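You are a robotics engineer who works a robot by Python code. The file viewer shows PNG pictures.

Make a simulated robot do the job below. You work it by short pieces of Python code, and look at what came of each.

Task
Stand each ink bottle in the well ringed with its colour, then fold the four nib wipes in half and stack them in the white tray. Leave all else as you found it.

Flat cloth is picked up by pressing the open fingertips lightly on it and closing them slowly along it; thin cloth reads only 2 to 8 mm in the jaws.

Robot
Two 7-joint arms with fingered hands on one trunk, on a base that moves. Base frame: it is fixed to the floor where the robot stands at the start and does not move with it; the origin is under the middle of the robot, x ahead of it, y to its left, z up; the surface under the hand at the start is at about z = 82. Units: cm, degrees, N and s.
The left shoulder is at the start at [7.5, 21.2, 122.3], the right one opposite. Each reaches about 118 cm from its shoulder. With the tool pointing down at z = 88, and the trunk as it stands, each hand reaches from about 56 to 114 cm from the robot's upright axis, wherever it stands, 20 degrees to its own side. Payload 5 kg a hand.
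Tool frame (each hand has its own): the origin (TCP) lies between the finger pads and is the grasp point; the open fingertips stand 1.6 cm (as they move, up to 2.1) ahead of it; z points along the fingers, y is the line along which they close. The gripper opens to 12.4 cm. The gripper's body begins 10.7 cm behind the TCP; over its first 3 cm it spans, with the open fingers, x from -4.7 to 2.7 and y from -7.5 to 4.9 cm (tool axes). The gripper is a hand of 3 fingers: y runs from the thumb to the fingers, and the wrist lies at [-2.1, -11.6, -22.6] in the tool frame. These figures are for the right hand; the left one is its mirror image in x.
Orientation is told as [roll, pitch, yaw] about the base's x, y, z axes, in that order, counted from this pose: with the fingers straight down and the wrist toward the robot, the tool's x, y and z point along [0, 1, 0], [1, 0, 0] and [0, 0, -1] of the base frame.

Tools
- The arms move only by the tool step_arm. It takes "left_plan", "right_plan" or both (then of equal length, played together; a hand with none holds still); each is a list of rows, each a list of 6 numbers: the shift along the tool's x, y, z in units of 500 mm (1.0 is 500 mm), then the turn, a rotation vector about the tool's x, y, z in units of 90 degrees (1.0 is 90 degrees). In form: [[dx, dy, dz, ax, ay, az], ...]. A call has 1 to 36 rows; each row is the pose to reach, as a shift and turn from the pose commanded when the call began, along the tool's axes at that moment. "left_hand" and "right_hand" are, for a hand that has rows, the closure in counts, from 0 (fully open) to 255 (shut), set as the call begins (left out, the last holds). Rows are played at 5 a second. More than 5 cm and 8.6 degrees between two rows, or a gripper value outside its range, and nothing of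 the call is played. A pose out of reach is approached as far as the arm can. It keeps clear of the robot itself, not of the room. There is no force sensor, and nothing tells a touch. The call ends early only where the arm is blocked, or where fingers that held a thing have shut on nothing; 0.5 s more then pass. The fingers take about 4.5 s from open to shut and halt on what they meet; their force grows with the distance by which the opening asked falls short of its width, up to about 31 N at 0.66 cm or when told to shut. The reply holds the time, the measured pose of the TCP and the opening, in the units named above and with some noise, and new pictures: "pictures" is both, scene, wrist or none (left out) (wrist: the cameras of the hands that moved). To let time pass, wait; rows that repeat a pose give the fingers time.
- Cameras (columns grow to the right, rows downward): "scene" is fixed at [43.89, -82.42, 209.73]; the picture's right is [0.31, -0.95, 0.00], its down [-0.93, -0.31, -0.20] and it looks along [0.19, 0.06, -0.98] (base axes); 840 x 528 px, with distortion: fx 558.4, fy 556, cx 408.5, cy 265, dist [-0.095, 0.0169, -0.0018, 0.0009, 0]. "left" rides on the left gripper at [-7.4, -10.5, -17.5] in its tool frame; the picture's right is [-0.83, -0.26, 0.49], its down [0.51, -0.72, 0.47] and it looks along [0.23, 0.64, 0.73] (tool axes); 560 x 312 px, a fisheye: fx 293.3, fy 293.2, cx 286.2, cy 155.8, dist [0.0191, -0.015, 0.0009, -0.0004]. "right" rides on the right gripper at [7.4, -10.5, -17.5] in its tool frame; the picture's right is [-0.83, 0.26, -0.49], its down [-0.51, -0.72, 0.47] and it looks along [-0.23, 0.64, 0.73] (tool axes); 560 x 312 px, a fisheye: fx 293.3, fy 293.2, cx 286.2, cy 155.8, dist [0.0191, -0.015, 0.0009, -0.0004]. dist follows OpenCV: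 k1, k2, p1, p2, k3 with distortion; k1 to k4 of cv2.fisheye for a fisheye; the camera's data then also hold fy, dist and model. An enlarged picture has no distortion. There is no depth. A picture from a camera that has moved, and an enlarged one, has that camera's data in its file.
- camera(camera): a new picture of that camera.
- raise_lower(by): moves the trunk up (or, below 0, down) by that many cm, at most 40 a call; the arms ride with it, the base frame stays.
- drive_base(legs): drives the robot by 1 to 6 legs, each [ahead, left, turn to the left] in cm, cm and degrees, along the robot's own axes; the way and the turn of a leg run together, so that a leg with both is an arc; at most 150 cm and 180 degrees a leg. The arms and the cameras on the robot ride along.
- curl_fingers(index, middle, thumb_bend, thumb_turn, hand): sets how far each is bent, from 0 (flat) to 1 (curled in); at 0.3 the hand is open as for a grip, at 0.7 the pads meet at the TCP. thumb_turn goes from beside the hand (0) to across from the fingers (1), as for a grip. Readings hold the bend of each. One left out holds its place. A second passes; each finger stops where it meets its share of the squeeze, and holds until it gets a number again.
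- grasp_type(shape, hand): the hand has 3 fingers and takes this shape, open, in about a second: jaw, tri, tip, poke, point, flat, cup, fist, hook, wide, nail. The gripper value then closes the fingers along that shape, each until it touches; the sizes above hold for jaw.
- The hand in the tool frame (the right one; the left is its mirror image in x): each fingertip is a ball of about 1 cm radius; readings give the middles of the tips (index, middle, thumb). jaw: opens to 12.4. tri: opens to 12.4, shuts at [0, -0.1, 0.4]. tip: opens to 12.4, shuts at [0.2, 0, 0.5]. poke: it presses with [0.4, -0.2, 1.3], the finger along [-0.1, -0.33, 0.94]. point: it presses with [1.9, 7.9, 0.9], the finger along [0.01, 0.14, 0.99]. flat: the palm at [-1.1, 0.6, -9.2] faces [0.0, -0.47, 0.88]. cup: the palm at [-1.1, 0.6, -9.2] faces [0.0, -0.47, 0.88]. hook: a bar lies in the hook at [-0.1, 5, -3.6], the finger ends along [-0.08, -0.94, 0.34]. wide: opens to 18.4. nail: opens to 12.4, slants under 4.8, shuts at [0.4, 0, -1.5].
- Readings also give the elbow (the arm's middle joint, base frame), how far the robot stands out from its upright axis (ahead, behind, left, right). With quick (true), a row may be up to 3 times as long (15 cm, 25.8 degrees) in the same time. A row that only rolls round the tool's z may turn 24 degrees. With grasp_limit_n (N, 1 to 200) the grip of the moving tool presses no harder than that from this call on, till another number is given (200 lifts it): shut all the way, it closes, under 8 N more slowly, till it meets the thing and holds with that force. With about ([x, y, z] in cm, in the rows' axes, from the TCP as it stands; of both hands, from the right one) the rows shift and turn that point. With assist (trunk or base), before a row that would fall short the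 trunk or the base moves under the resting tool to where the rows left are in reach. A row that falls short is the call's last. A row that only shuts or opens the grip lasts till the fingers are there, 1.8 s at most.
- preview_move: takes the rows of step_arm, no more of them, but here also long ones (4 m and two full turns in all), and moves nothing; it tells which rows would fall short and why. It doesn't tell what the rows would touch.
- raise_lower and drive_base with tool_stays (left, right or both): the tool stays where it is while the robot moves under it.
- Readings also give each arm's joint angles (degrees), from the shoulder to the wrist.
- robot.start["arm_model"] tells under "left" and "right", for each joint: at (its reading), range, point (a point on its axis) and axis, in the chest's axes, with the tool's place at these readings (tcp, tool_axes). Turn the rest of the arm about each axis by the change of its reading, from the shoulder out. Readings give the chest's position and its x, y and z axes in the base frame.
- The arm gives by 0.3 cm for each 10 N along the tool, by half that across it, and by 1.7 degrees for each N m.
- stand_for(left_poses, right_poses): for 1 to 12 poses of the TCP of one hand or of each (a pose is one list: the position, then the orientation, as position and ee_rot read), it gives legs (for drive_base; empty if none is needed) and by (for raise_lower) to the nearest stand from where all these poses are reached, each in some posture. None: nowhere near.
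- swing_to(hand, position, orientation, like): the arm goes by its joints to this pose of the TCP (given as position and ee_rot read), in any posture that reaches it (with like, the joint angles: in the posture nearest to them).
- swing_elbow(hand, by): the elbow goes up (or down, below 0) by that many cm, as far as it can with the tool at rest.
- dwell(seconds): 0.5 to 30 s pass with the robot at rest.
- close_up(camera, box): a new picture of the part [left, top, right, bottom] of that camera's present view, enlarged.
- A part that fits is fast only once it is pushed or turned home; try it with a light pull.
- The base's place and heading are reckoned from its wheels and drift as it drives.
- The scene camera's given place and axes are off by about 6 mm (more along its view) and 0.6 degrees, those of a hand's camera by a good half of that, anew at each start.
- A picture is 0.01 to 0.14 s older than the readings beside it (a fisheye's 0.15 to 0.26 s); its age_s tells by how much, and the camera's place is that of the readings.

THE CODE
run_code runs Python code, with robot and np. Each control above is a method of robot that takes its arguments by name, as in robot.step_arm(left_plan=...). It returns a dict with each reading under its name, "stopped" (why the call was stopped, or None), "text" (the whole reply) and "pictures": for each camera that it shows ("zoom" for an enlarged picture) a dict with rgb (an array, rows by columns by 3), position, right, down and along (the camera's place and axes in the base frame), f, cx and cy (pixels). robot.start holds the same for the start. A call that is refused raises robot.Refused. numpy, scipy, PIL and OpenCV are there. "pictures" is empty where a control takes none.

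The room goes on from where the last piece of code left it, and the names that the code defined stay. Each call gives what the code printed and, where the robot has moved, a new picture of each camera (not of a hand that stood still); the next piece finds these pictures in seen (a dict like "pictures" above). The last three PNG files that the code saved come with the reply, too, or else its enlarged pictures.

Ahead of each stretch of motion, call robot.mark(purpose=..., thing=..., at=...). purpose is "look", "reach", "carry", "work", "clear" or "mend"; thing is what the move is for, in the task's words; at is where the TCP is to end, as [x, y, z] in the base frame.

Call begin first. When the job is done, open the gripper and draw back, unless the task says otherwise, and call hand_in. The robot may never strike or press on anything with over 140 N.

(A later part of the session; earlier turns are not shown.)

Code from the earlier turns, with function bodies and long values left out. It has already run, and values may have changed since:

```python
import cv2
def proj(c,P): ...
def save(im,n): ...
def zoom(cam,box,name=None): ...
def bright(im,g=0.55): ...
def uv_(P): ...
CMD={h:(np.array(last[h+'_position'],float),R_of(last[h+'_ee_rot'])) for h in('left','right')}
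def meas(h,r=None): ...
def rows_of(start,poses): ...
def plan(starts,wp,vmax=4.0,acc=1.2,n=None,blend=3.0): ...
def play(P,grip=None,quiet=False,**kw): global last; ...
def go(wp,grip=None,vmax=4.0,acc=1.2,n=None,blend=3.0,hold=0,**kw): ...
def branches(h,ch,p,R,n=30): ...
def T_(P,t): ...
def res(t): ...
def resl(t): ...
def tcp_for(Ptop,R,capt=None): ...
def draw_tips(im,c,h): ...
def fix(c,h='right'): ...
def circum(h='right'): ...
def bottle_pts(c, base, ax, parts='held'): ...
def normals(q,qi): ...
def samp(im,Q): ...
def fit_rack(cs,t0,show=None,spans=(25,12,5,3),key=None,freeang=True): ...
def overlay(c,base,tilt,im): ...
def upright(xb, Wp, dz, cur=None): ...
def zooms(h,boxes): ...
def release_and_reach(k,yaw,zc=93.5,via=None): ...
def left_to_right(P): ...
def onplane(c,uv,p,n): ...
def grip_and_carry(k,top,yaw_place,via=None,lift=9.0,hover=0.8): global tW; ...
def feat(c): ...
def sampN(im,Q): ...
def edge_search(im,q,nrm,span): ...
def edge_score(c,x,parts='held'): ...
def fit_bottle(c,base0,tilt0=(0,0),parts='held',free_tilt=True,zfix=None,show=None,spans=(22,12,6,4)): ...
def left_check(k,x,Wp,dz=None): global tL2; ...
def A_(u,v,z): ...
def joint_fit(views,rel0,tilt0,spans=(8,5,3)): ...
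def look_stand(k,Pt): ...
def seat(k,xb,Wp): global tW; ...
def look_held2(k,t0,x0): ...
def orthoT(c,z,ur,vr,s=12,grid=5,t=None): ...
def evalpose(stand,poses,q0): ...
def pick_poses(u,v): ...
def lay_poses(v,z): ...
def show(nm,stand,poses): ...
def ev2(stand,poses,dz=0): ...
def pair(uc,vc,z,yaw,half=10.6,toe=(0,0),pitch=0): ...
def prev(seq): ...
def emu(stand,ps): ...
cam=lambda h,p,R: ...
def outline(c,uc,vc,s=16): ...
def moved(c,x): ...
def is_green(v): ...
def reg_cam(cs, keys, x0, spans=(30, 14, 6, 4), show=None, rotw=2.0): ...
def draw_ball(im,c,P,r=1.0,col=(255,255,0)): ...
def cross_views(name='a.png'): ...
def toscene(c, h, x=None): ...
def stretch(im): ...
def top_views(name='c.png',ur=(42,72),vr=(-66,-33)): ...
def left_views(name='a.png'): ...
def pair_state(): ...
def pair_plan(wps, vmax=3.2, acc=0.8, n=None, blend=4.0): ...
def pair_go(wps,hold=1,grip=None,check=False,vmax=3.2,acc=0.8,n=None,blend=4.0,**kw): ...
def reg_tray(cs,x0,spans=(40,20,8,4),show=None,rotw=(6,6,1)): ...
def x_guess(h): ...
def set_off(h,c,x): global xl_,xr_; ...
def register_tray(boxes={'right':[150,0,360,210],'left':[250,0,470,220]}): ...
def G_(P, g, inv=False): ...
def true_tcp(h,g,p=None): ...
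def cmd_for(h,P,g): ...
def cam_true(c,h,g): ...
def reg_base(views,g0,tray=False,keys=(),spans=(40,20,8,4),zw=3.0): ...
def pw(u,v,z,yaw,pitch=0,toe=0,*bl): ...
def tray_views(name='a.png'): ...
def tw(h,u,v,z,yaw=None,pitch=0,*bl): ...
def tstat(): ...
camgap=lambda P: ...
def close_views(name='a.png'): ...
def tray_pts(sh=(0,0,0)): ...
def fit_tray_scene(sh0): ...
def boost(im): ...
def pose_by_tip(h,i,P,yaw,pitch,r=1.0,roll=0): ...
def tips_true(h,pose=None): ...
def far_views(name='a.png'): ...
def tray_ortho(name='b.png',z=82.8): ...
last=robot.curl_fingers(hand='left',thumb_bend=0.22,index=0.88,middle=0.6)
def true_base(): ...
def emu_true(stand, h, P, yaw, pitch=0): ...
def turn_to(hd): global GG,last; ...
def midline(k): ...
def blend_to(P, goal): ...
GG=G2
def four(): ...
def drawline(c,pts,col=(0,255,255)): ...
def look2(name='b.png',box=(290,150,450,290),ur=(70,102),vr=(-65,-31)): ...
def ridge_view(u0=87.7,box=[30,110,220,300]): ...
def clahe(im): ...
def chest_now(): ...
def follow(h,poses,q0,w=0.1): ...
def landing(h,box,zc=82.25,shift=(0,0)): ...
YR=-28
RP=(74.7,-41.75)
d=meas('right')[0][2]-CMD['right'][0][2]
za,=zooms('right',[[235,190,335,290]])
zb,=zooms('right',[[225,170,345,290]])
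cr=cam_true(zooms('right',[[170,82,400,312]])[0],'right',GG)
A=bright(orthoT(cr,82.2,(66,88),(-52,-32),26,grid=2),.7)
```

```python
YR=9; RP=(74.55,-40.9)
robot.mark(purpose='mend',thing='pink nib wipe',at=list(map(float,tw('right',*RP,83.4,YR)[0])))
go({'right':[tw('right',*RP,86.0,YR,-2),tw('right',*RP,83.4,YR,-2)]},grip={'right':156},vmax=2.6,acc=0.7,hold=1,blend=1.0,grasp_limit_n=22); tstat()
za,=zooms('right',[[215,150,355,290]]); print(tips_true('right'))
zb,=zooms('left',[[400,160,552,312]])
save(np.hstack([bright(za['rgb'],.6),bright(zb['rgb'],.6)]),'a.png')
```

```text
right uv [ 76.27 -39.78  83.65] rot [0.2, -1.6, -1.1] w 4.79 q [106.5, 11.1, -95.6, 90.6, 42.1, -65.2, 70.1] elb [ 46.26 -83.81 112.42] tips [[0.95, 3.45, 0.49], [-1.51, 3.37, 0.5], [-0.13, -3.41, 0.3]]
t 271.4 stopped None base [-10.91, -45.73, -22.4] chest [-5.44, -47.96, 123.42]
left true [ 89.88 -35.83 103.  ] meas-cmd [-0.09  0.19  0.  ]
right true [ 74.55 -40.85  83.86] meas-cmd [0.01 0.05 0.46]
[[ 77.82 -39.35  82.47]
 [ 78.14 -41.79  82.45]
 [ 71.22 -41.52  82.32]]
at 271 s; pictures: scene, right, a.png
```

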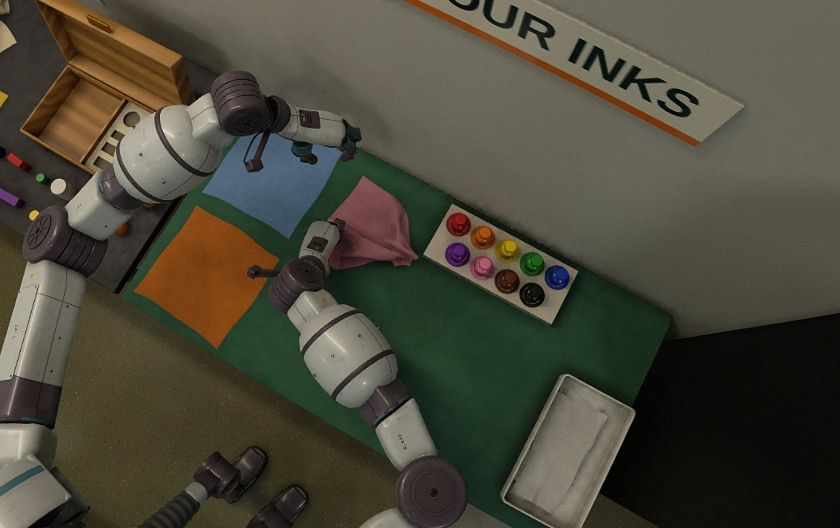

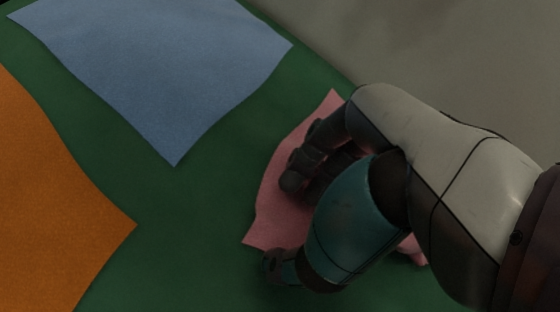

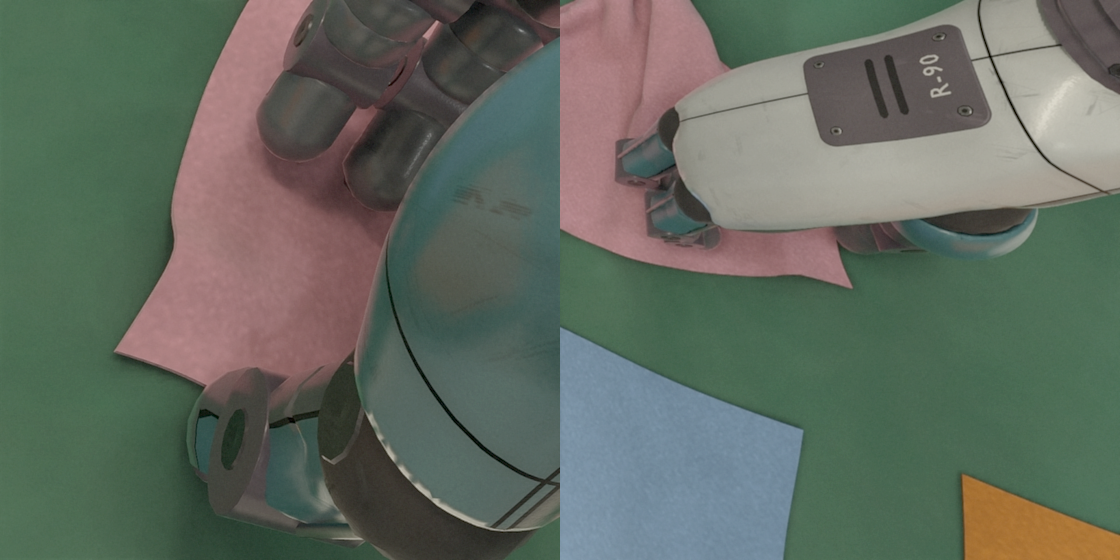

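```python
robot.mark(purpose='work',thing='pink nib wipe',at=list(map(float,CMD['right'][0])))
go({'right':[tw('right',*RP,83.38,YR,-2)]},grip={'right':197},n=1,hold=3); tstat()
za,=zooms('right',[[215,160,345,290]])
go({'right':[tw('right',*RP,83.36,YR,-2)]},grip={'right':255},n=1,hold=5); tstat()
zb,=zooms('right',[[215,160,345,290]])
save(np.hstack([bright(za['rgb'],.6),bright(zb['rgb'],.6)]),'a.png')
```

```text
right uv [ 76.47 -39.75  83.73] rot [0.3, -1.9, -1.3] w 2.77 q [106.5, 11.1, -95.6, 90.5, 41.8, -65.1, 70.4] elb [ 46.26 -83.81 112.42] tips [[0.91, 2.29, 0.49], [-1.5, 2.37, 0.5], [-0.05, -2.52, 0.38]]
t 273.8 stopped None base [-10.91, -45.73, -22.4] chest [-5.43, -47.95, 123.42]
left true [ 89.89 -35.83 103.01] meas-cmd [-0.08  0.19  0.01]
right true [ 74.75 -40.82  83.94] meas-cmd [0.21 0.04 0.56]
right uv [ 76.09 -39.51  83.73] rot [0.4, -1.7, -1.2] w 0.0 q [106.5, 11.0, -95.6, 90.8, 41.9, -65.3, 70.6] elb [ 46.23 -83.71 112.3 ] tips [[0.55, 0.09, 0.37], [-1.41, -0.09, 0.26], [-0.32, -1.07, 0.51]]
t 276.8 stopped None base [-10.91, -45.73, -22.4] chest [-5.51, -47.92, 123.41]
left true [ 89.82 -35.8  103.09] meas-cmd [-0.14  0.23  0.09]
right true [ 74.38 -40.57  83.94] meas-cmd [-0.11  0.35  0.58]
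at 277 s; pictures: scene, right, a.png
```

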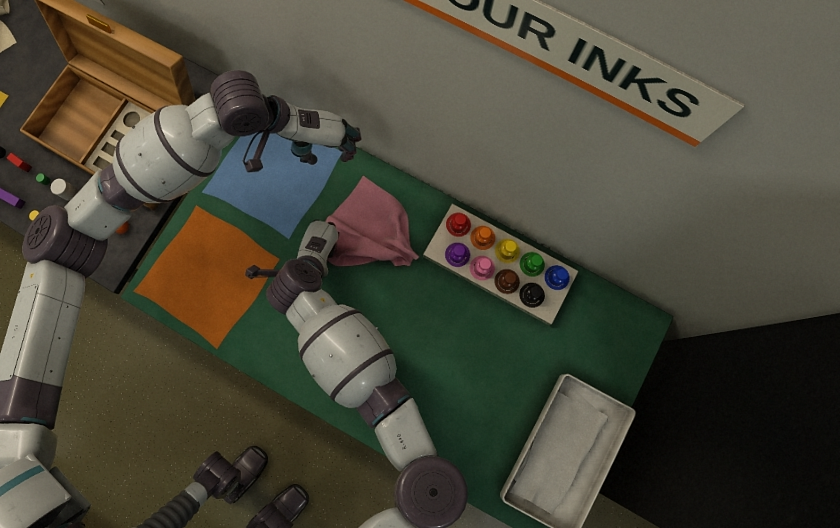

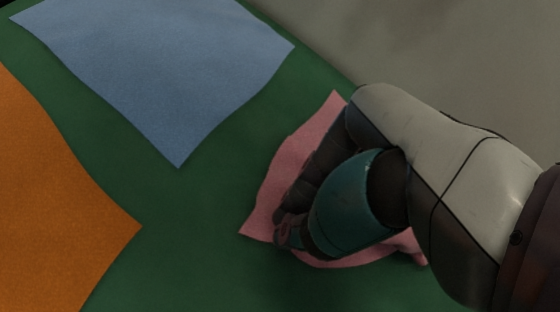

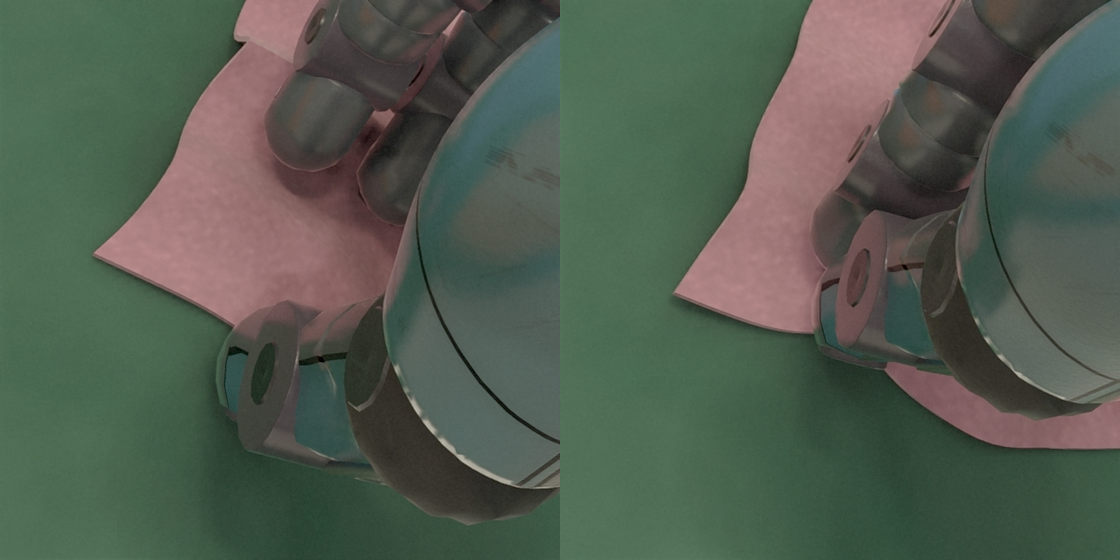

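```python
robot.mark(purpose='mend',thing='pink nib wipe',at=list(map(float,tw('right',*RP,85.2,YR)[0])))
go({'right':[tw('right',*RP,85.2,YR,0.5)]},n=3,quiet=True)
go({'right':[tw('right',RP[0]+0.6,RP[1],85.2,YR,0.5)]},grip={'right':156},n=8,hold=1); tstat()
cr=cam_true(zooms('right',[[170,82,400,312]])[0],'right',GG)
A=bright(orthoT(cr,82.2,(66,88),(-52,-32),26,grid=2),.7)
cl=cam_true(zooms('left',[[340,132,520,312]])[0],'left',GG)
B=bright(orthoT(cl,82.2,(66,88),(-52,-32),26,grid=2),.7)
save(np.hstack([A,B]),'a.png'); save(np.hstack([clahe(cr['rgb']),clahe(cl['rgb'])]),'b.png'); print(tips_true('right'))
```

```text
right uv [ 76.82 -39.8   84.99] rot [0.0, 0.5, -1.3] w 4.66 q [108.0, 10.4, -95.1, 89.0, 46.2, -66.0, 68.0] elb [ 46.68 -83.31 113.7 ] tips [[0.87, 3.25, 0.41], [-1.53, 3.39, 0.47], [0.05, -3.54, 0.33]]
t 280.6 stopped None base [-10.91, -45.73, -22.4] chest [-5.38, -47.94, 123.46]
left true [ 89.96 -35.82 102.97] meas-cmd [-0.01  0.19 -0.03]
right true [ 75.11 -40.87  85.2 ] meas-cmd [-0.04  0.04  0.  ]
[[ 78.18 -39.5   83.76]
 [ 78.69 -41.85  83.7 ]
 [ 71.6  -41.38  83.75]]
at 281 s; pictures: scene, right, a.png, b.png
```

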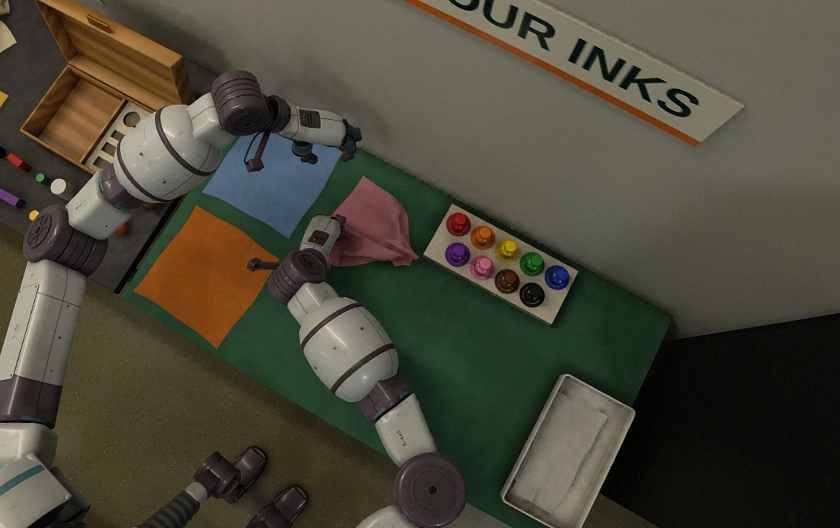

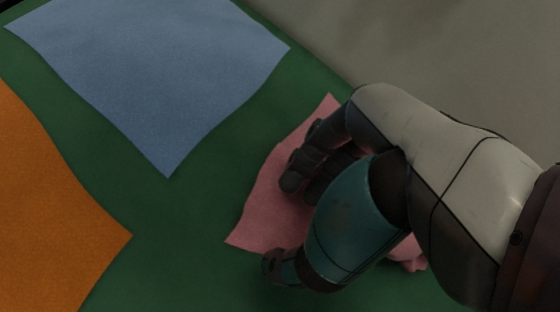

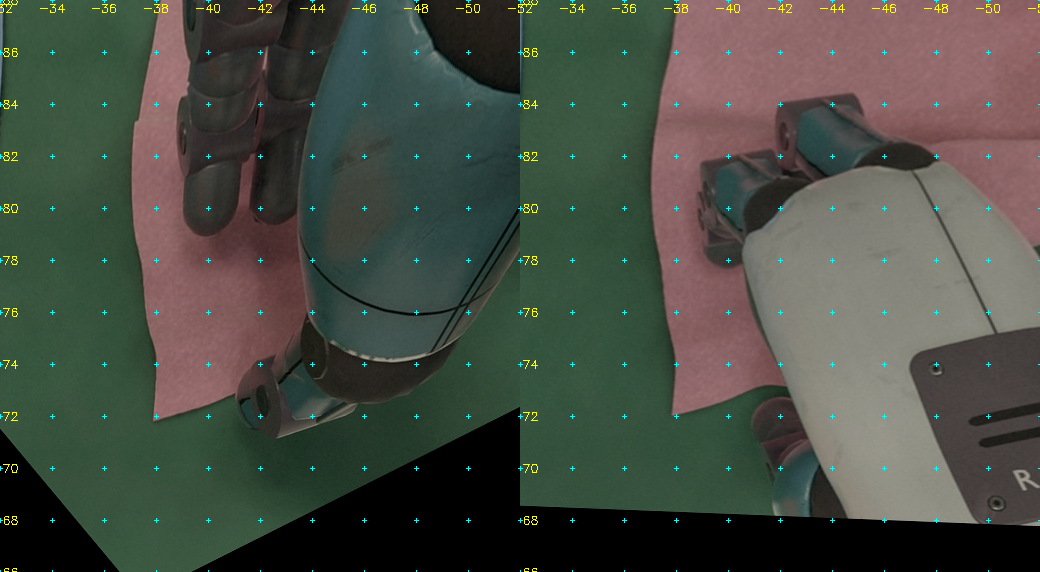

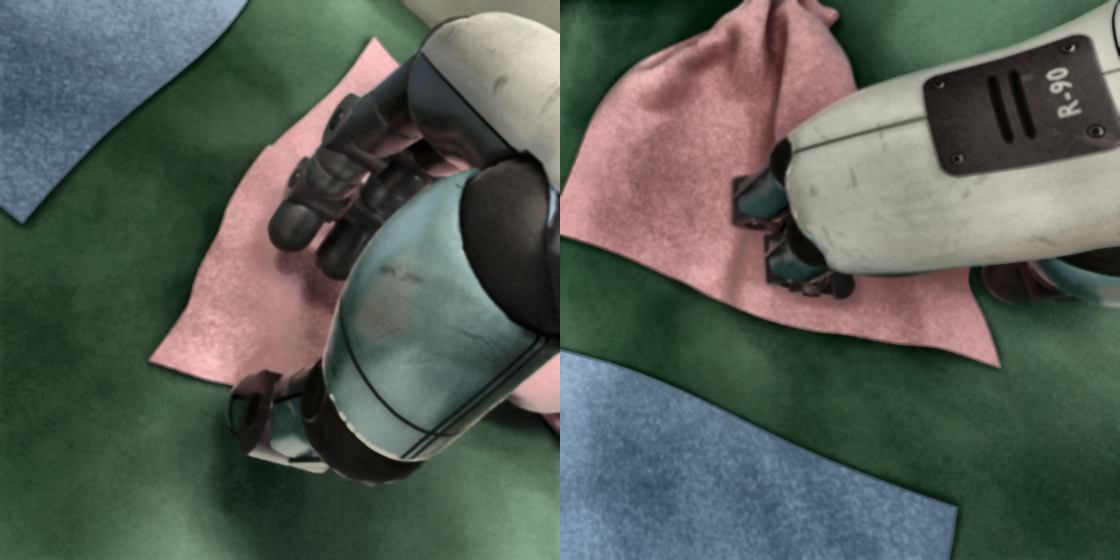

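```python
YR=6; RP=(75.3,-40.25)
go({'right':[tw('right',*RP,84.6,YR,2.5),tw('right',*RP,83.65,YR,2.5)]},vmax=1.0,acc=0.5,hold=1,blend=0.6); tstat(); print(tips_true('right'))
za,=zooms('right',[[215,150,355,290]]); zb,=zooms('left',[[420,180,540,300]])
save(np.hstack([bright(za['rgb'],.6),bright(zb['rgb'],.6)]),'a.png')
```

```text
right uv [ 77.03 -39.06  83.73] rot [0.1, 2.1, -4.4] w 4.81 q [106.9, 8.4, -94.9, 86.3, 46.4, -67.8, 69.7] elb [ 46.96 -81.63 112.8 ] tips [[0.87, 3.25, 0.41], [-1.61, 3.34, 0.5], [0.05, -3.54, 0.33]]
t 282.3 stopped None base [-10.91, -45.73, -22.4] chest [-5.45, -47.93, 123.47]
left true [ 89.92 -35.82 103.  ] meas-cmd [-0.05  0.2   0.  ]
right true [ 75.33 -40.14  83.94] meas-cmd [0.05 0.11 0.29]
[[ 78.45 -38.93  82.42]
 [ 78.8  -41.39  82.32]
 [ 71.79 -40.45  82.59]]
at 282 s; pictures: scene, right, a.png
```

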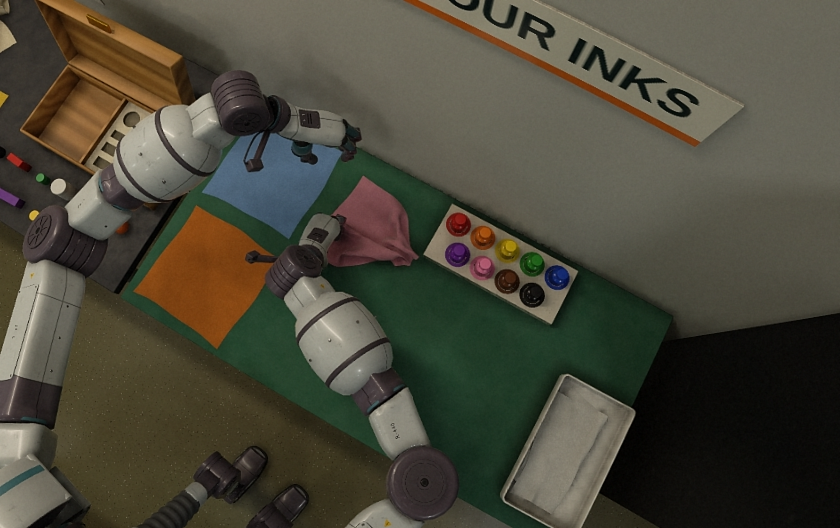

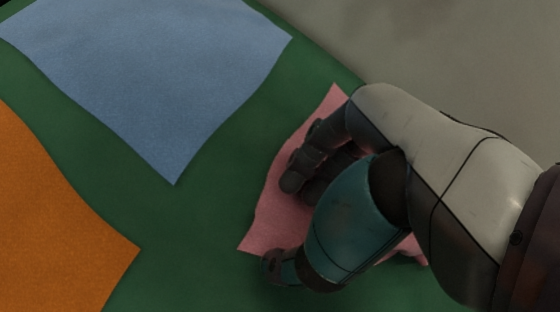

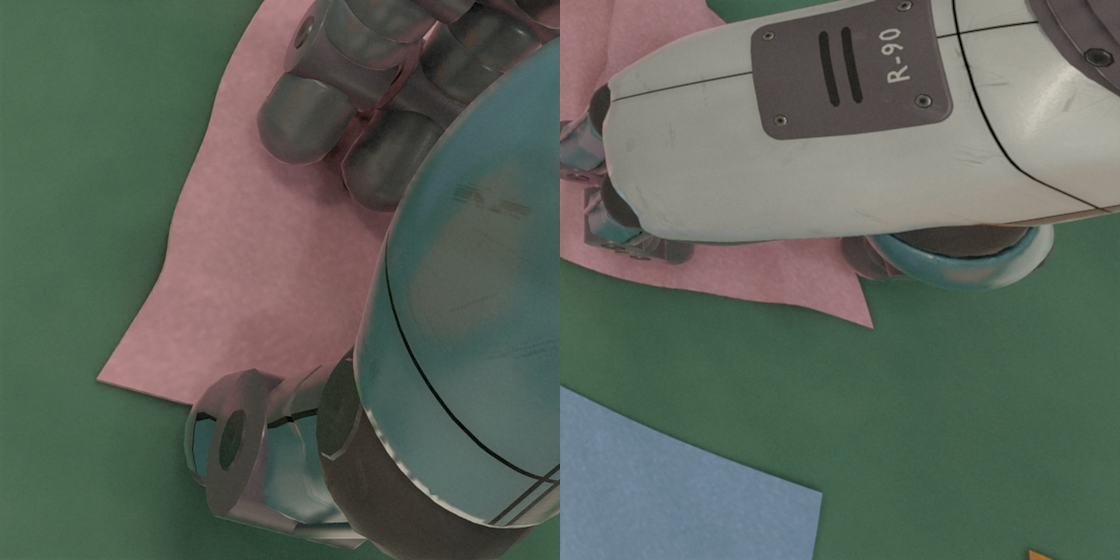

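```python
robot.mark(purpose='work',thing='pink nib wipe',at=list(map(float,CMD['right'][0])))
go({'right':[tw('right',*RP,83.46,YR,0.4)]},n=2); tstat(); print(tips_true('right'))
go({'right':[tw('right',*RP,83.45,YR,0.4)]},grip={'right':200},n=1,hold=1); tstat(); print(tips_true('right'))
za,=zooms('right',[[215,160,345,290]]); zb,=zooms('left',[[420,180,540,300]])
save(np.hstack([bright(za['rgb'],.6),bright(zb['rgb'],.6)]),'a.png')
```

```text
right uv [ 76.99 -39.06  83.62] rot [0.0, 0.0, -4.4] w 4.83 q [106.6, 8.8, -95.3, 87.6, 43.6, -67.5, 71.4] elb [ 46.8  -81.97 112.51] tips [[0.82, 3.26, 0.52], [-1.49, 3.37, 0.38], [0.05, -3.54, 0.33]]
t 283.0 stopped None base [-10.91, -45.73, -22.4] chest [-5.48, -47.95, 123.47]
left true [ 89.89 -35.84 103.04] meas-cmd [-0.08  0.18  0.04]
right true [ 75.29 -40.13  83.83] meas-cmd [0.01 0.12 0.37]
[[ 78.44 -38.98  82.31]
 [ 78.79 -41.27  82.45]
 [ 71.76 -40.45  82.35]]
right uv [ 77.   -39.14  83.4 ] rot [-0.1, 0.3, -4.5] w 2.09 q [106.5, 8.8, -95.3, 87.5, 43.8, -67.5, 71.3] elb [ 46.8  -81.97 112.51] tips [[0.9, 1.47, 0.21], [-1.47, 1.63, 0.35], [0.09, -0.99, -0.03]]
t 284.7 stopped None base [-10.91, -45.73, -22.4] chest [-5.41, -47.95, 123.46]
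left true [ 89.95 -35.83 103.01] meas-cmd [-0.02  0.18  0.01]
right true [ 75.29 -40.21  83.61] meas-cmd [-0.    0.04  0.16]
[[ 76.66 -39.17  82.39]
 [ 77.06 -41.51  82.26]
 [ 74.3  -40.22  82.5 ]]
at 285 s; pictures: scene, right, a.png
```

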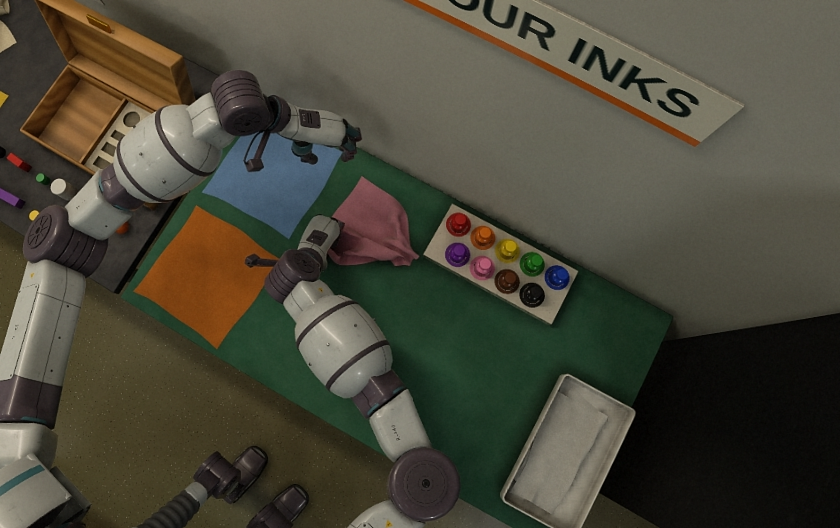

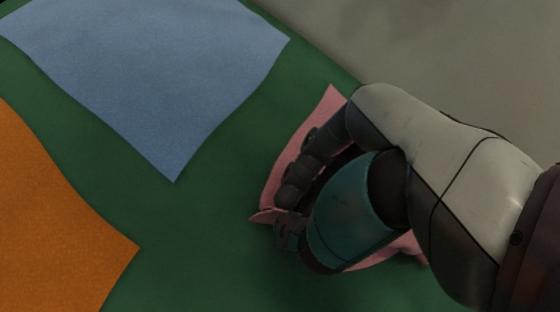

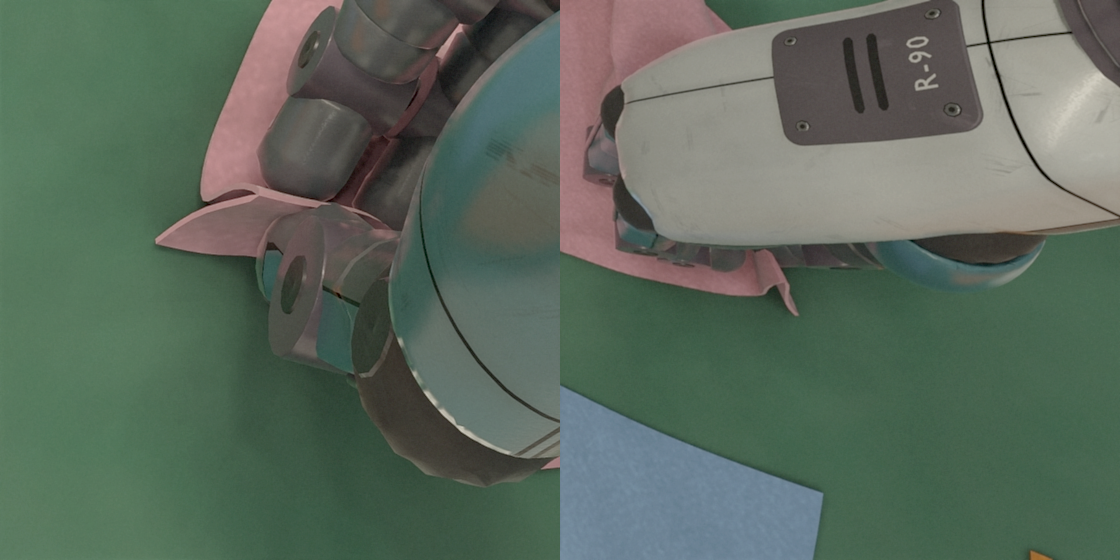

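```python
go({'right':[tw('right',*RP,83.42,YR,0.4)]},grip={'right':255},n=1,hold=1,grasp_limit_n=12); tstat()
za,=zooms('right',[[225,175,335,285]])
go({'right':[tw('right',RP[0]-0.5,RP[1],86.3,YR,0.4)]},vmax=0.8,acc=0.4,hold=1); tstat()
zb,=zooms('right',[[225,175,335,285]]); zc,=zooms('left',[[420,180,540,300]])
save(np.hstack([bright(za['rgb'],.6),bright(zb['rgb'],.6),bright(zc['rgb'],.6)]),'a.png')
```

```text
right uv [ 77.11 -39.16  83.49] rot [0.0, 0.2, -4.5] w 1.14 q [106.6, 8.8, -95.3, 87.4, 43.7, -67.5, 71.3] elb [ 46.8  -81.97 112.51] tips [[0.87, 1.38, 0.26], [-1.45, 1.25, 0.32], [0.09, -0.63, 0.08]]
t 286.2 stopped None base [-10.91, -45.73, -22.4] chest [-5.41, -47.95, 123.47]
left true [ 89.95 -35.83 103.  ] meas-cmd [-0.02  0.18  0.  ]
right true [ 75.41 -40.23  83.7 ] meas-cmd [ 0.11 -0.    0.28]
right uv [ 76.5  -39.14  86.03] rot [-0.2, 0.5, -4.4] w 0.59 q [108.6, 9.3, -94.8, 89.4, 45.8, -69.2, 71.5] elb [ 47.03 -82.43 114.2 ] tips [[0.84, 1.2, 0.4], [-1.51, 0.98, 0.28], [0.13, -0.75, 0.16]]
t 287.9 stopped None base [-10.91, -45.73, -22.4] chest [-5.37, -47.96, 123.43]
left true [ 89.99 -35.84 102.98] meas-cmd [ 0.02  0.16 -0.02]
right true [ 74.79 -40.2   86.24] meas-cmd [ 0.    0.05 -0.06]
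at 288 s; pictures: scene, right, a.png
```

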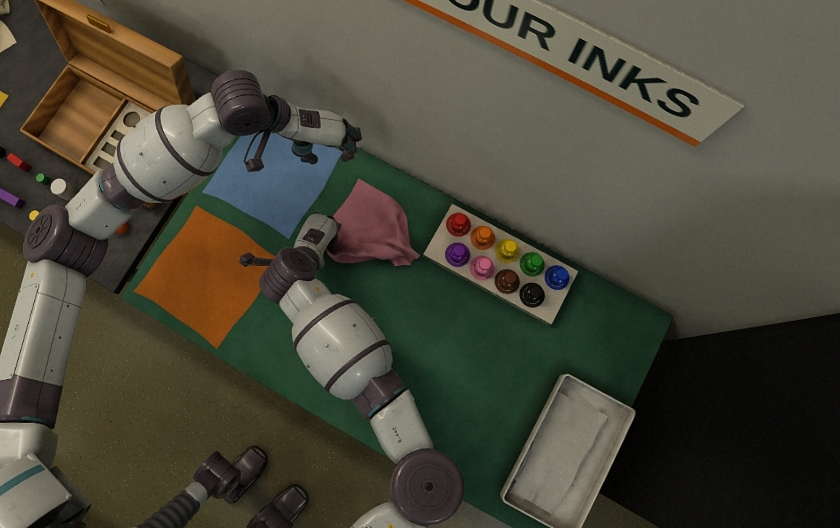

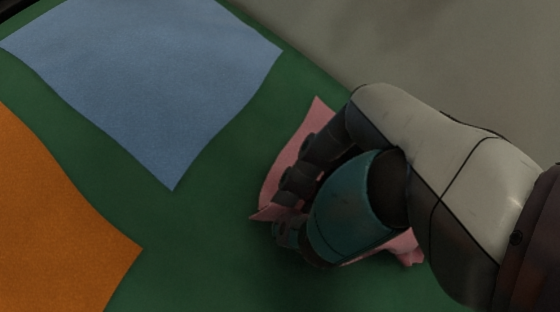

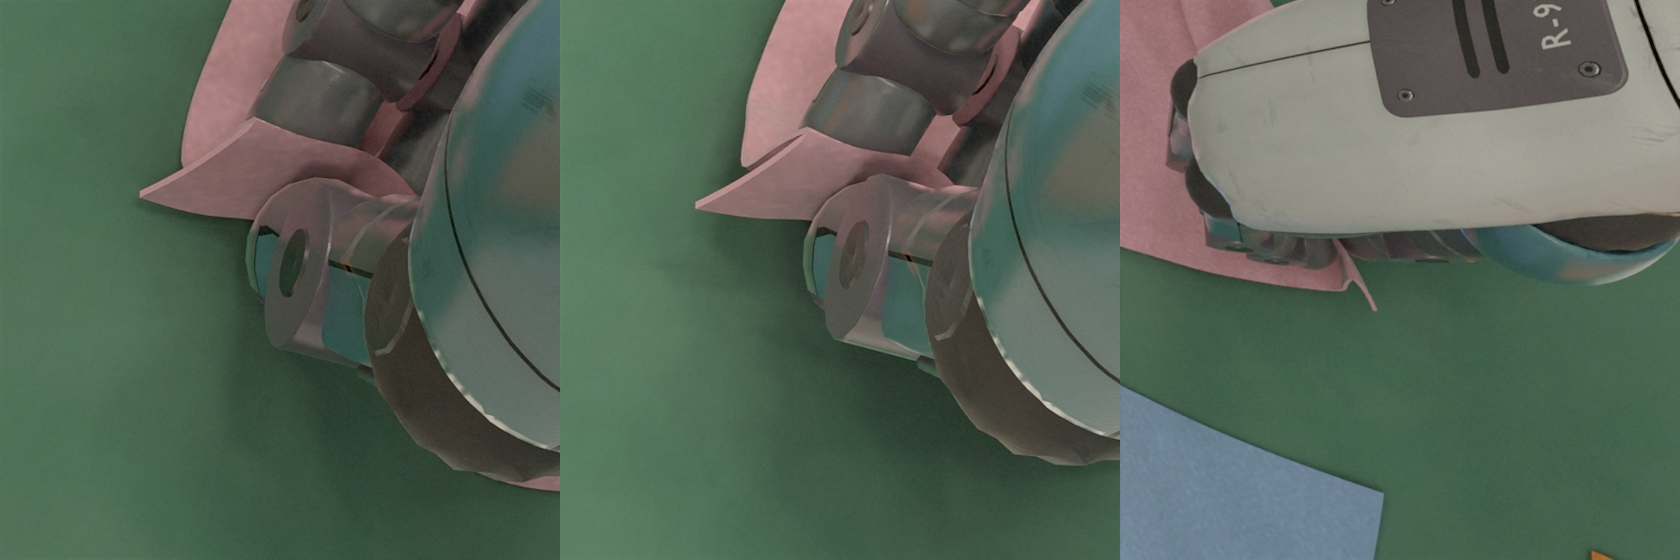

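```python
P=plan(CMD,{'right':[tw('right',70.3,-40.4,85.0,6,0.4)],'left':[tw('left',88.0,-40.5,94,-80,0.4),tw('left',87.6,-41.6,86.5,-88,0.4)]},vmax=3.2,acc=0.9)
for h in P: P[h].append(P[h][-1])
t=robot.preview_move(**{h+'_plan':rows_of(CMD[h],P[h]) for h in P})['text']; print(len(P['left']),camgap(P),t[:300])
o=follow('left',P['left'],np.array(last['left_joint angles'])); print([uv_(x[2][5]).round(1).tolist() for x in o[::3]],uv_(o[-1][2][3]))
if 'fall short' not in t:
    robot.mark(purpose='reach',thing='pink nib wipe',at=list(map(float,P['left'][-1][0])))
    play(P,{'left':156}); tstat()
    cl=cam_true(zooms('left',[[190,82,420,312]])[0],'left',GG); cr=cam_true(zooms('right',[[200,0,420,220]])[0],'right',GG)
    save(np.hstack([bright(orthoT(c,82.2,(76,98),(-54,-32),24,grid=2),.7) for c in (cl,cr)]),'a.png'); print(tips_true('left'))
```

```text
14 19.452912160673588 every row is in reach
left fingertips at the last pose, as now bent (base frame): [[78.3, -60.3, 85.7], [80.6, -60.7, 85.7], [80.1, -54.0, 85.8]]
right fingertips at the last pose, as now bent (base frame): [[64.3, -51.8, 84.4], [63.9, -54.2, 84.5], [62.3, -52.4, 84.6]]
[[85.7, -25.0, 125.1], [86.9, -25.7, 122.2], [88.7, -27.2, 118.1], [90.3, -28.7, 112.0], [90.8, -29.3, 108.8]] [ 50.94 -10.44 104.57]
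right uv [ 71.99 -39.35  84.74] rot [-0.1, 0.5, -4.4] w 0.6 q [107.6, 11.5, -96.0, 96.6, 43.0, -71.9, 76.3] elb [ 46.36 -84.2  113.29] tips [[0.84, 1.2, 0.4], [-1.51, 0.98, 0.28], [0.13, -0.75, 0.16]]
left uv [ 89.21 -40.67  86.19] rot [0.0, 0.0, -98.3] w 4.79 q [88.8, 34.6, -49.0, 63.5, 89.5, -78.4, -59.1] elb [ 50.78 -10.31 104.41] tips [[-0.84, 3.45, 0.59], [1.54, 3.34, 0.44], [-0.07, -3.56, 0.37]]
t 291.0 stopped None base [-10.91, -45.73, -22.4] chest [-5.37, -47.96, 123.4]
left true [ 87.57 -41.47  86.49] meas-cmd [-0.    0.13 -0.01]
right true [ 70.28 -40.35  84.95] meas-cmd [-0.01  0.06 -0.05]
[[ 86.86 -44.95  84.9 ]
 [ 89.23 -44.75  85.05]
 [ 87.38 -37.92  84.97]]
at 291 s; pictures: scene, right, left, a.png
```

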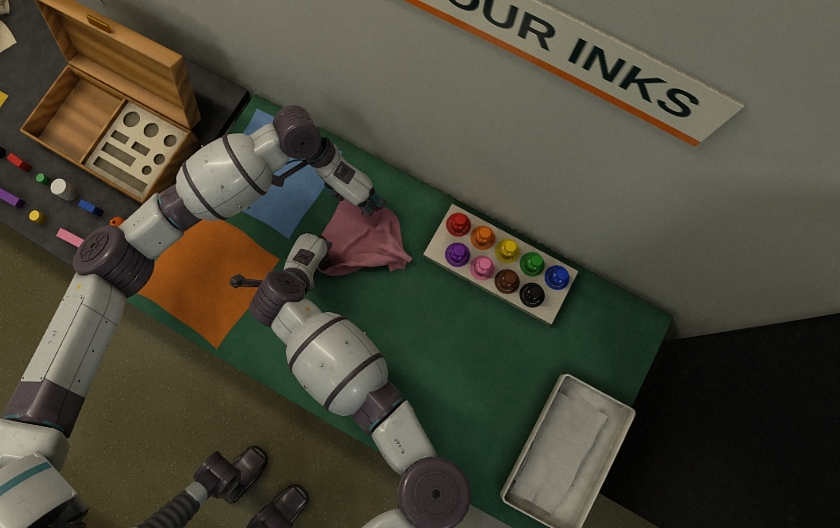

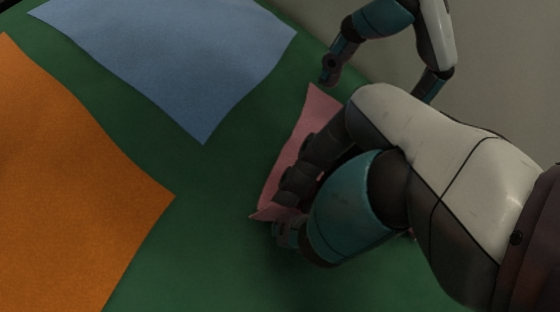

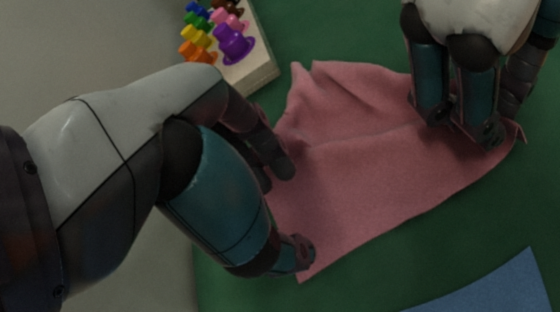

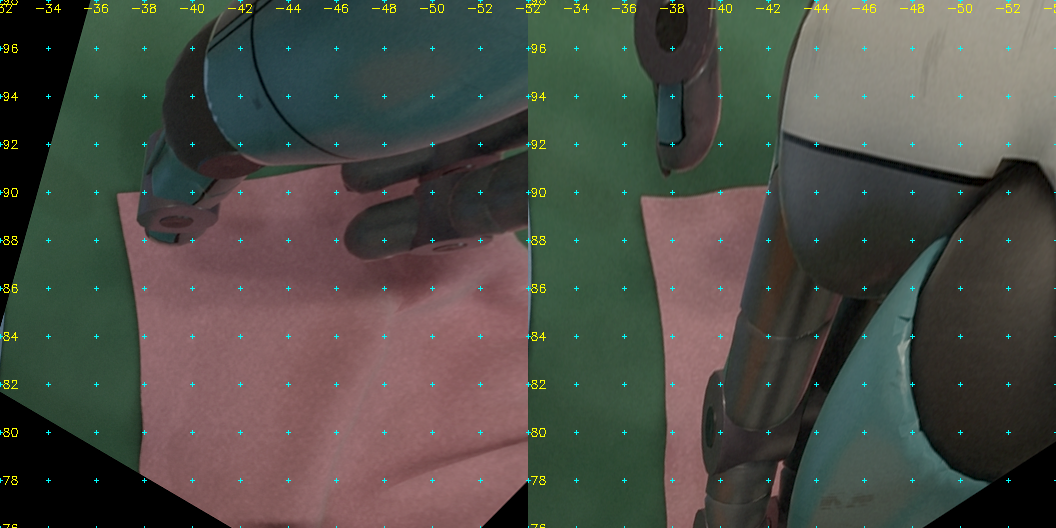

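```python
YL=-82; LP=(87.6,-39.9)
robot.mark(purpose='reach',thing='pink nib wipe',at=list(map(float,tw('left',*LP,83.5,YL)[0])))
go({'left':[tw('left',*LP,85.0,YL,0.7),tw('left',*LP,83.5,YL,0.7)]},vmax=1.4,acc=0.5,hold=1,blend=0.8); tstat(); print(tips_true('left'))
def side2(h):
    o='right' if h=='left' else 'left'
    za,=zooms(h,[[215,155,345,285]])
    q=proj(fix(robot.camera(camera=o)['pictures'][o]),meas(h)[0]+[0,0,0]); x=np.clip(q[0],55,505); y=np.clip(q[1],55,257)
    zb,=zooms(o,[[x-55,y-55,x+55,y+55]])
    return np.hstack([bright(za['rgb'],.6),bright(zb['rgb'],.6)])
A=side2('left')
d=meas('left')[0][2]-CMD['left'][0][2]
if 0.25<d<0.55:
    robot.mark(purpose='work',thing='pink nib wipe',at=list(map(float,CMD['left'][0])))
    go({'left':[tw('left',*LP,83.48,YL,0.7)]},grip={'left':200},n=1,hold=1,grasp_limit_n=22); tstat(); print(tips_true('left'))
save(np.vstack([A,side2('left')]),'a.png')
```

```text
left uv [ 89.16 -39.06  83.57] rot [0.2, 0.4, -92.3] w 4.79 q [86.3, 36.7, -49.5, 65.5, 88.0, -73.6, -54.7] elb [ 49.51  -8.66 103.3 ] tips [[-0.79, 3.29, 0.52], [1.6, 3.24, 0.41], [-0.07, -3.56, 0.37]]
t 292.6 stopped None base [-10.91, -45.73, -22.4] chest [-5.47, -47.94, 123.48]
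left true [ 87.55 -39.86  83.87] meas-cmd [-0.04  0.05  0.37]
right true [ 70.21 -40.35  85.05] meas-cmd [-0.08  0.07  0.05]
[[ 87.23 -43.22  82.33]
 [ 89.59 -42.84  82.45]
 [ 86.99 -36.34  82.38]]
left uv [ 89.21 -39.01  83.41] rot [0.2, 0.6, -92.3] w 1.78 q [86.3, 36.6, -49.6, 65.4, 87.9, -73.6, -54.7] elb [ 49.51  -8.66 103.3 ] tips [[-0.87, 1.2, 0.32], [1.52, 1.55, 0.28], [-0.14, -1.15, 0.06]]
t 294.3 stopped None base [-10.91, -45.73, -22.4] chest [-5.44, -47.96, 123.46]
left true [ 87.6  -39.81  83.71] meas-cmd [0.01 0.09 0.23]
right true [ 70.24 -40.35  85.03] meas-cmd [-0.06  0.06  0.03]
[[ 86.9  -41.12  82.38]
 [ 89.32 -41.13  82.42]
 [ 87.3  -38.69  82.51]]
at 294 s; pictures: scene, left, a.png
```

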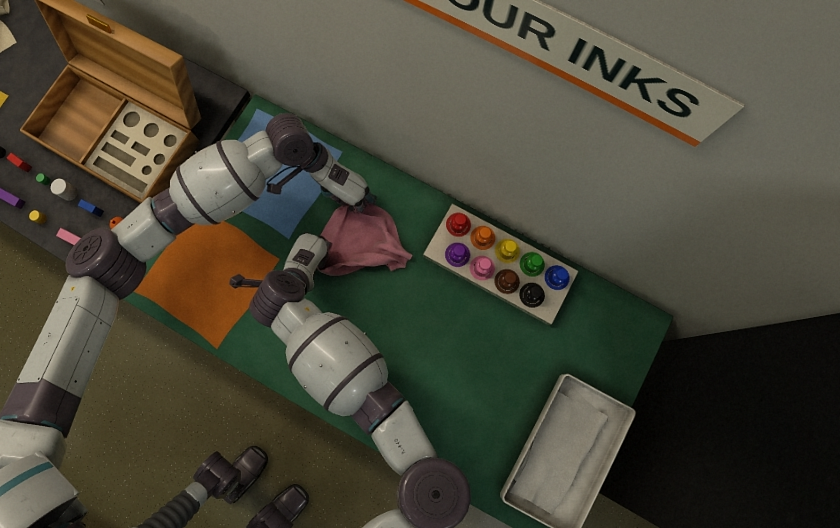

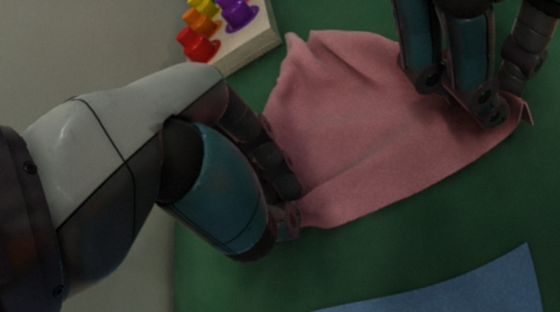

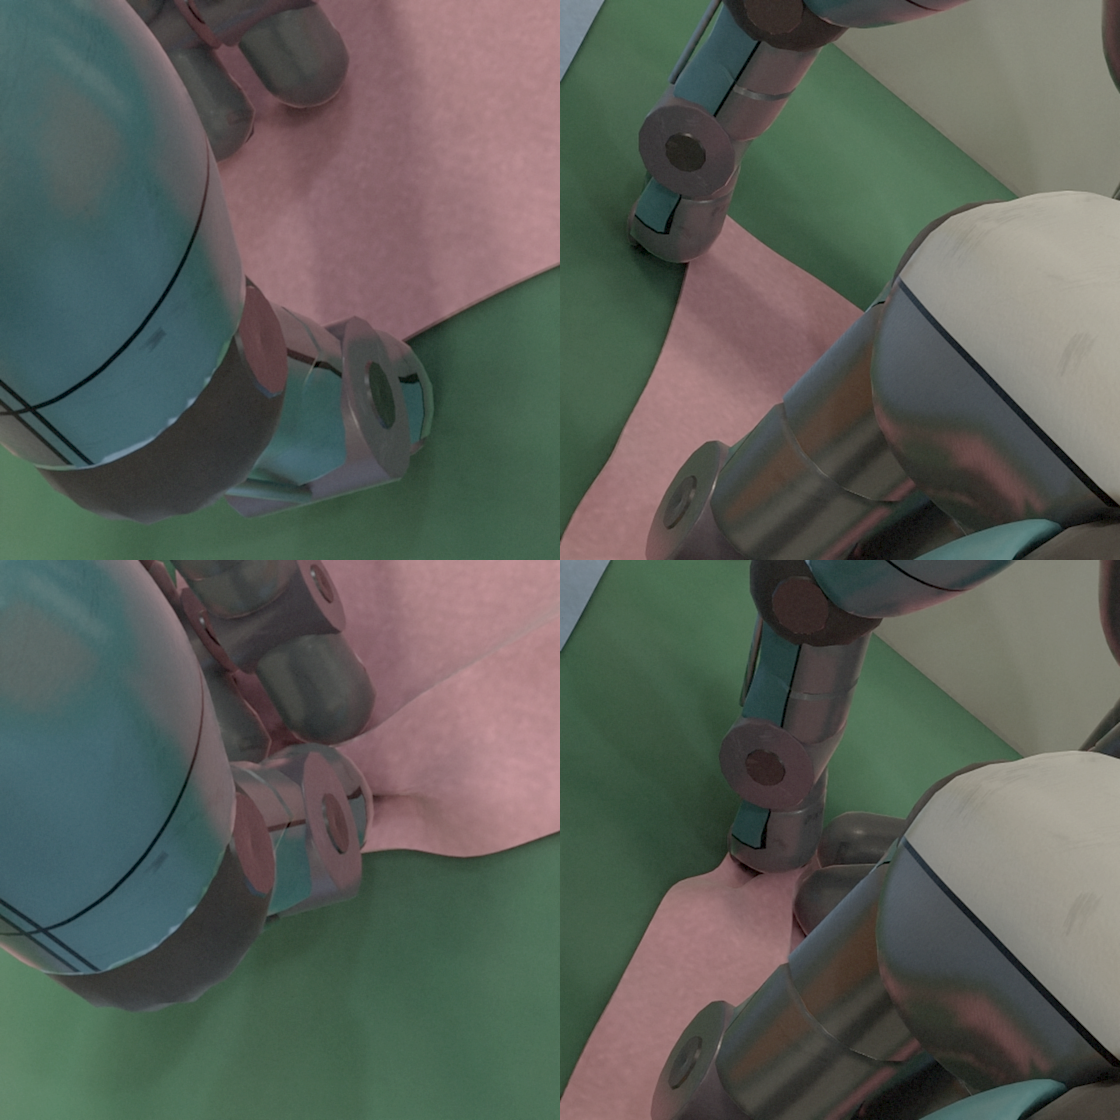

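```python
go({'left':[tw('left',*LP,83.42,YL,0.7)]},grip={'left':255},n=1,hold=1,grasp_limit_n=12); tstat()
A=side2('left')
go({'left':[tw('left',LP[0],LP[1],86.0,YL,0.7)]},vmax=0.8,acc=0.4,hold=1); tstat()
save(np.vstack([A,side2('left')]),'a.png')
```

```text
left uv [ 89.16 -39.15  83.48] rot [0.2, 0.5, -92.4] w 0.82 q [86.3, 36.6, -49.6, 65.4, 87.9, -73.6, -54.7] elb [ 49.51  -8.66 103.3 ] tips [[-0.84, 0.98, 0.48], [1.59, 0.93, 0.32], [-0.12, -0.8, 0.05]]
t 295.6 stopped None base [-10.91, -45.73, -22.4] chest [-5.45, -47.98, 123.47]
left true [ 87.55 -39.95  83.78] meas-cmd [-0.06 -0.04  0.36]
right true [ 70.22 -40.38  85.03] meas-cmd [-0.08  0.04  0.03]
left uv [ 89.17 -39.    85.66] rot [0.1, 0.7, -92.3] w 0.04 q [87.4, 37.1, -49.2, 66.6, 87.8, -75.1, -53.2] elb [ 49.78  -8.4  104.1 ] tips [[-0.9, 0.85, 0.53], [1.62, 0.55, 0.34], [0.06, -0.77, 0.19]]
t 297.6 stopped None base [-10.91, -45.73, -22.4] chest [-5.35, -47.93, 123.47]
left true [ 87.56 -39.8   85.96] meas-cmd [-0.02  0.1  -0.04]
right true [ 70.28 -40.34  84.99] meas-cmd [-0.01  0.07 -0.01]
at 298 s; pictures: scene, left, a.png
```

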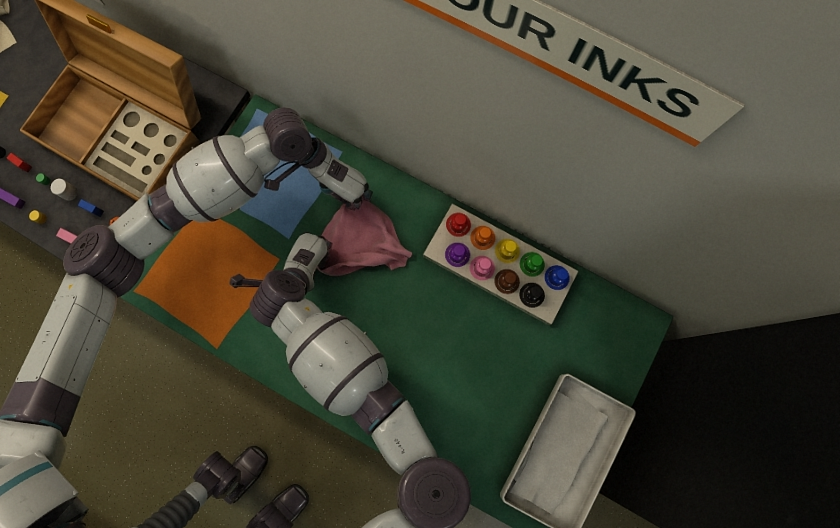

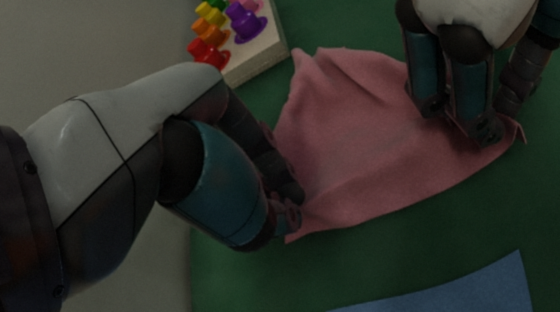

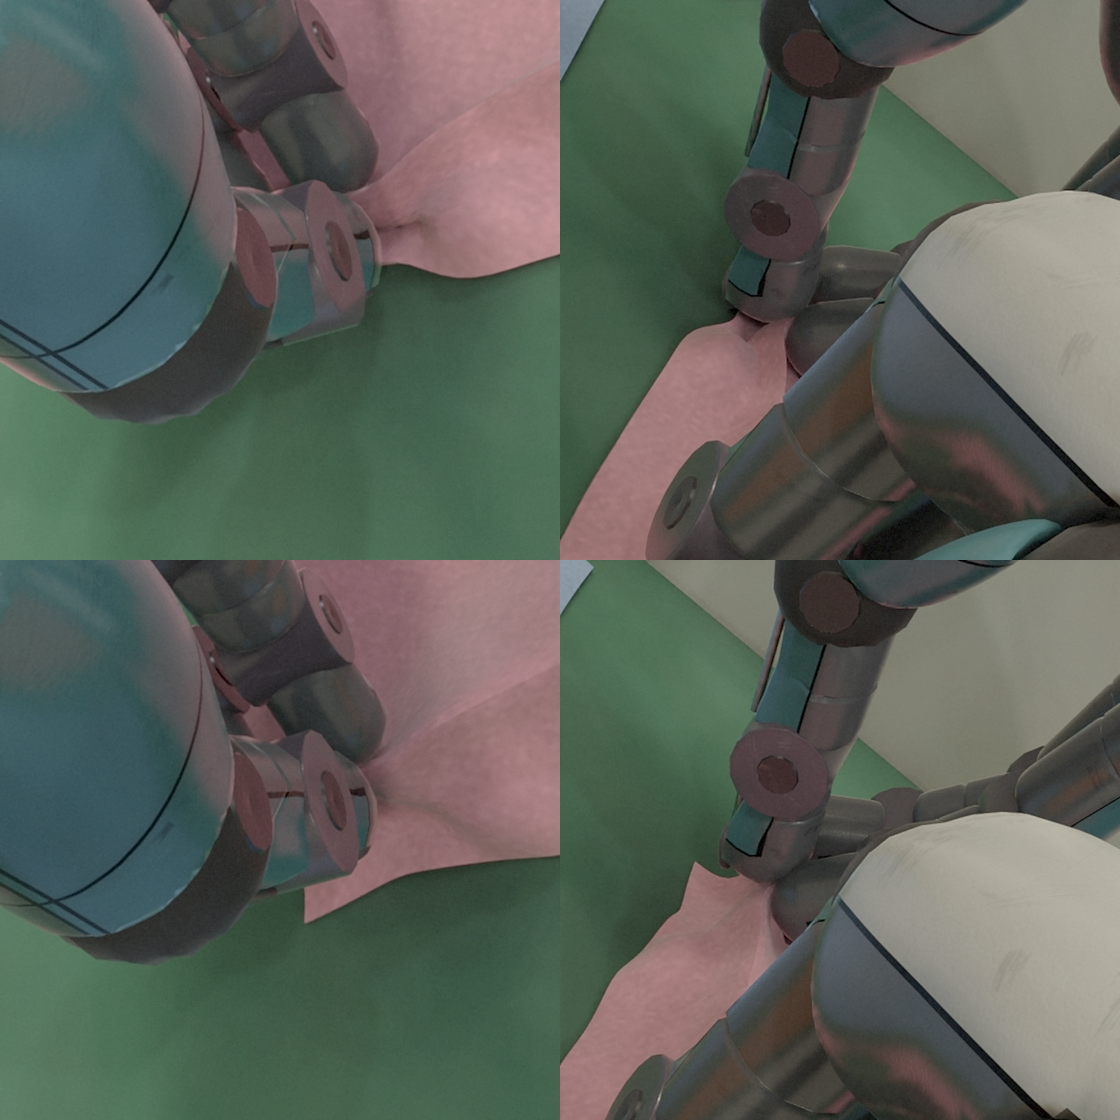

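```python
za,=zooms('left',[[255,165,345,255]]); 
q=proj(fix(robot.camera(camera='right')['pictures']['right']),meas('left')[0]+[0,0,-1]); print(q)
zb,=zooms('right',[[q[0]-35,q[1]-30,q[0]+25,q[1]+30]])
z=zoom('scene',[335,175,405,235])
save(np.hstack([clahe(za['rgb']),clahe(zb['rgb'])]),'a.png'); save(clahe(z['rgb']),'b.png')
cl=cam_true(zooms('left',[[220,130,400,310]])[0],'left',GG); cr=cam_true(zooms('right',[[260,30,380,150]])[0],'right',GG)
save(np.hstack([bright(cl['rgb'],.6),bright(cr['rgb'],.6)]),'c.png')
```

```text
[340.87  96.82]
at 298 s; pictures: a.png, b.png, c.png
```

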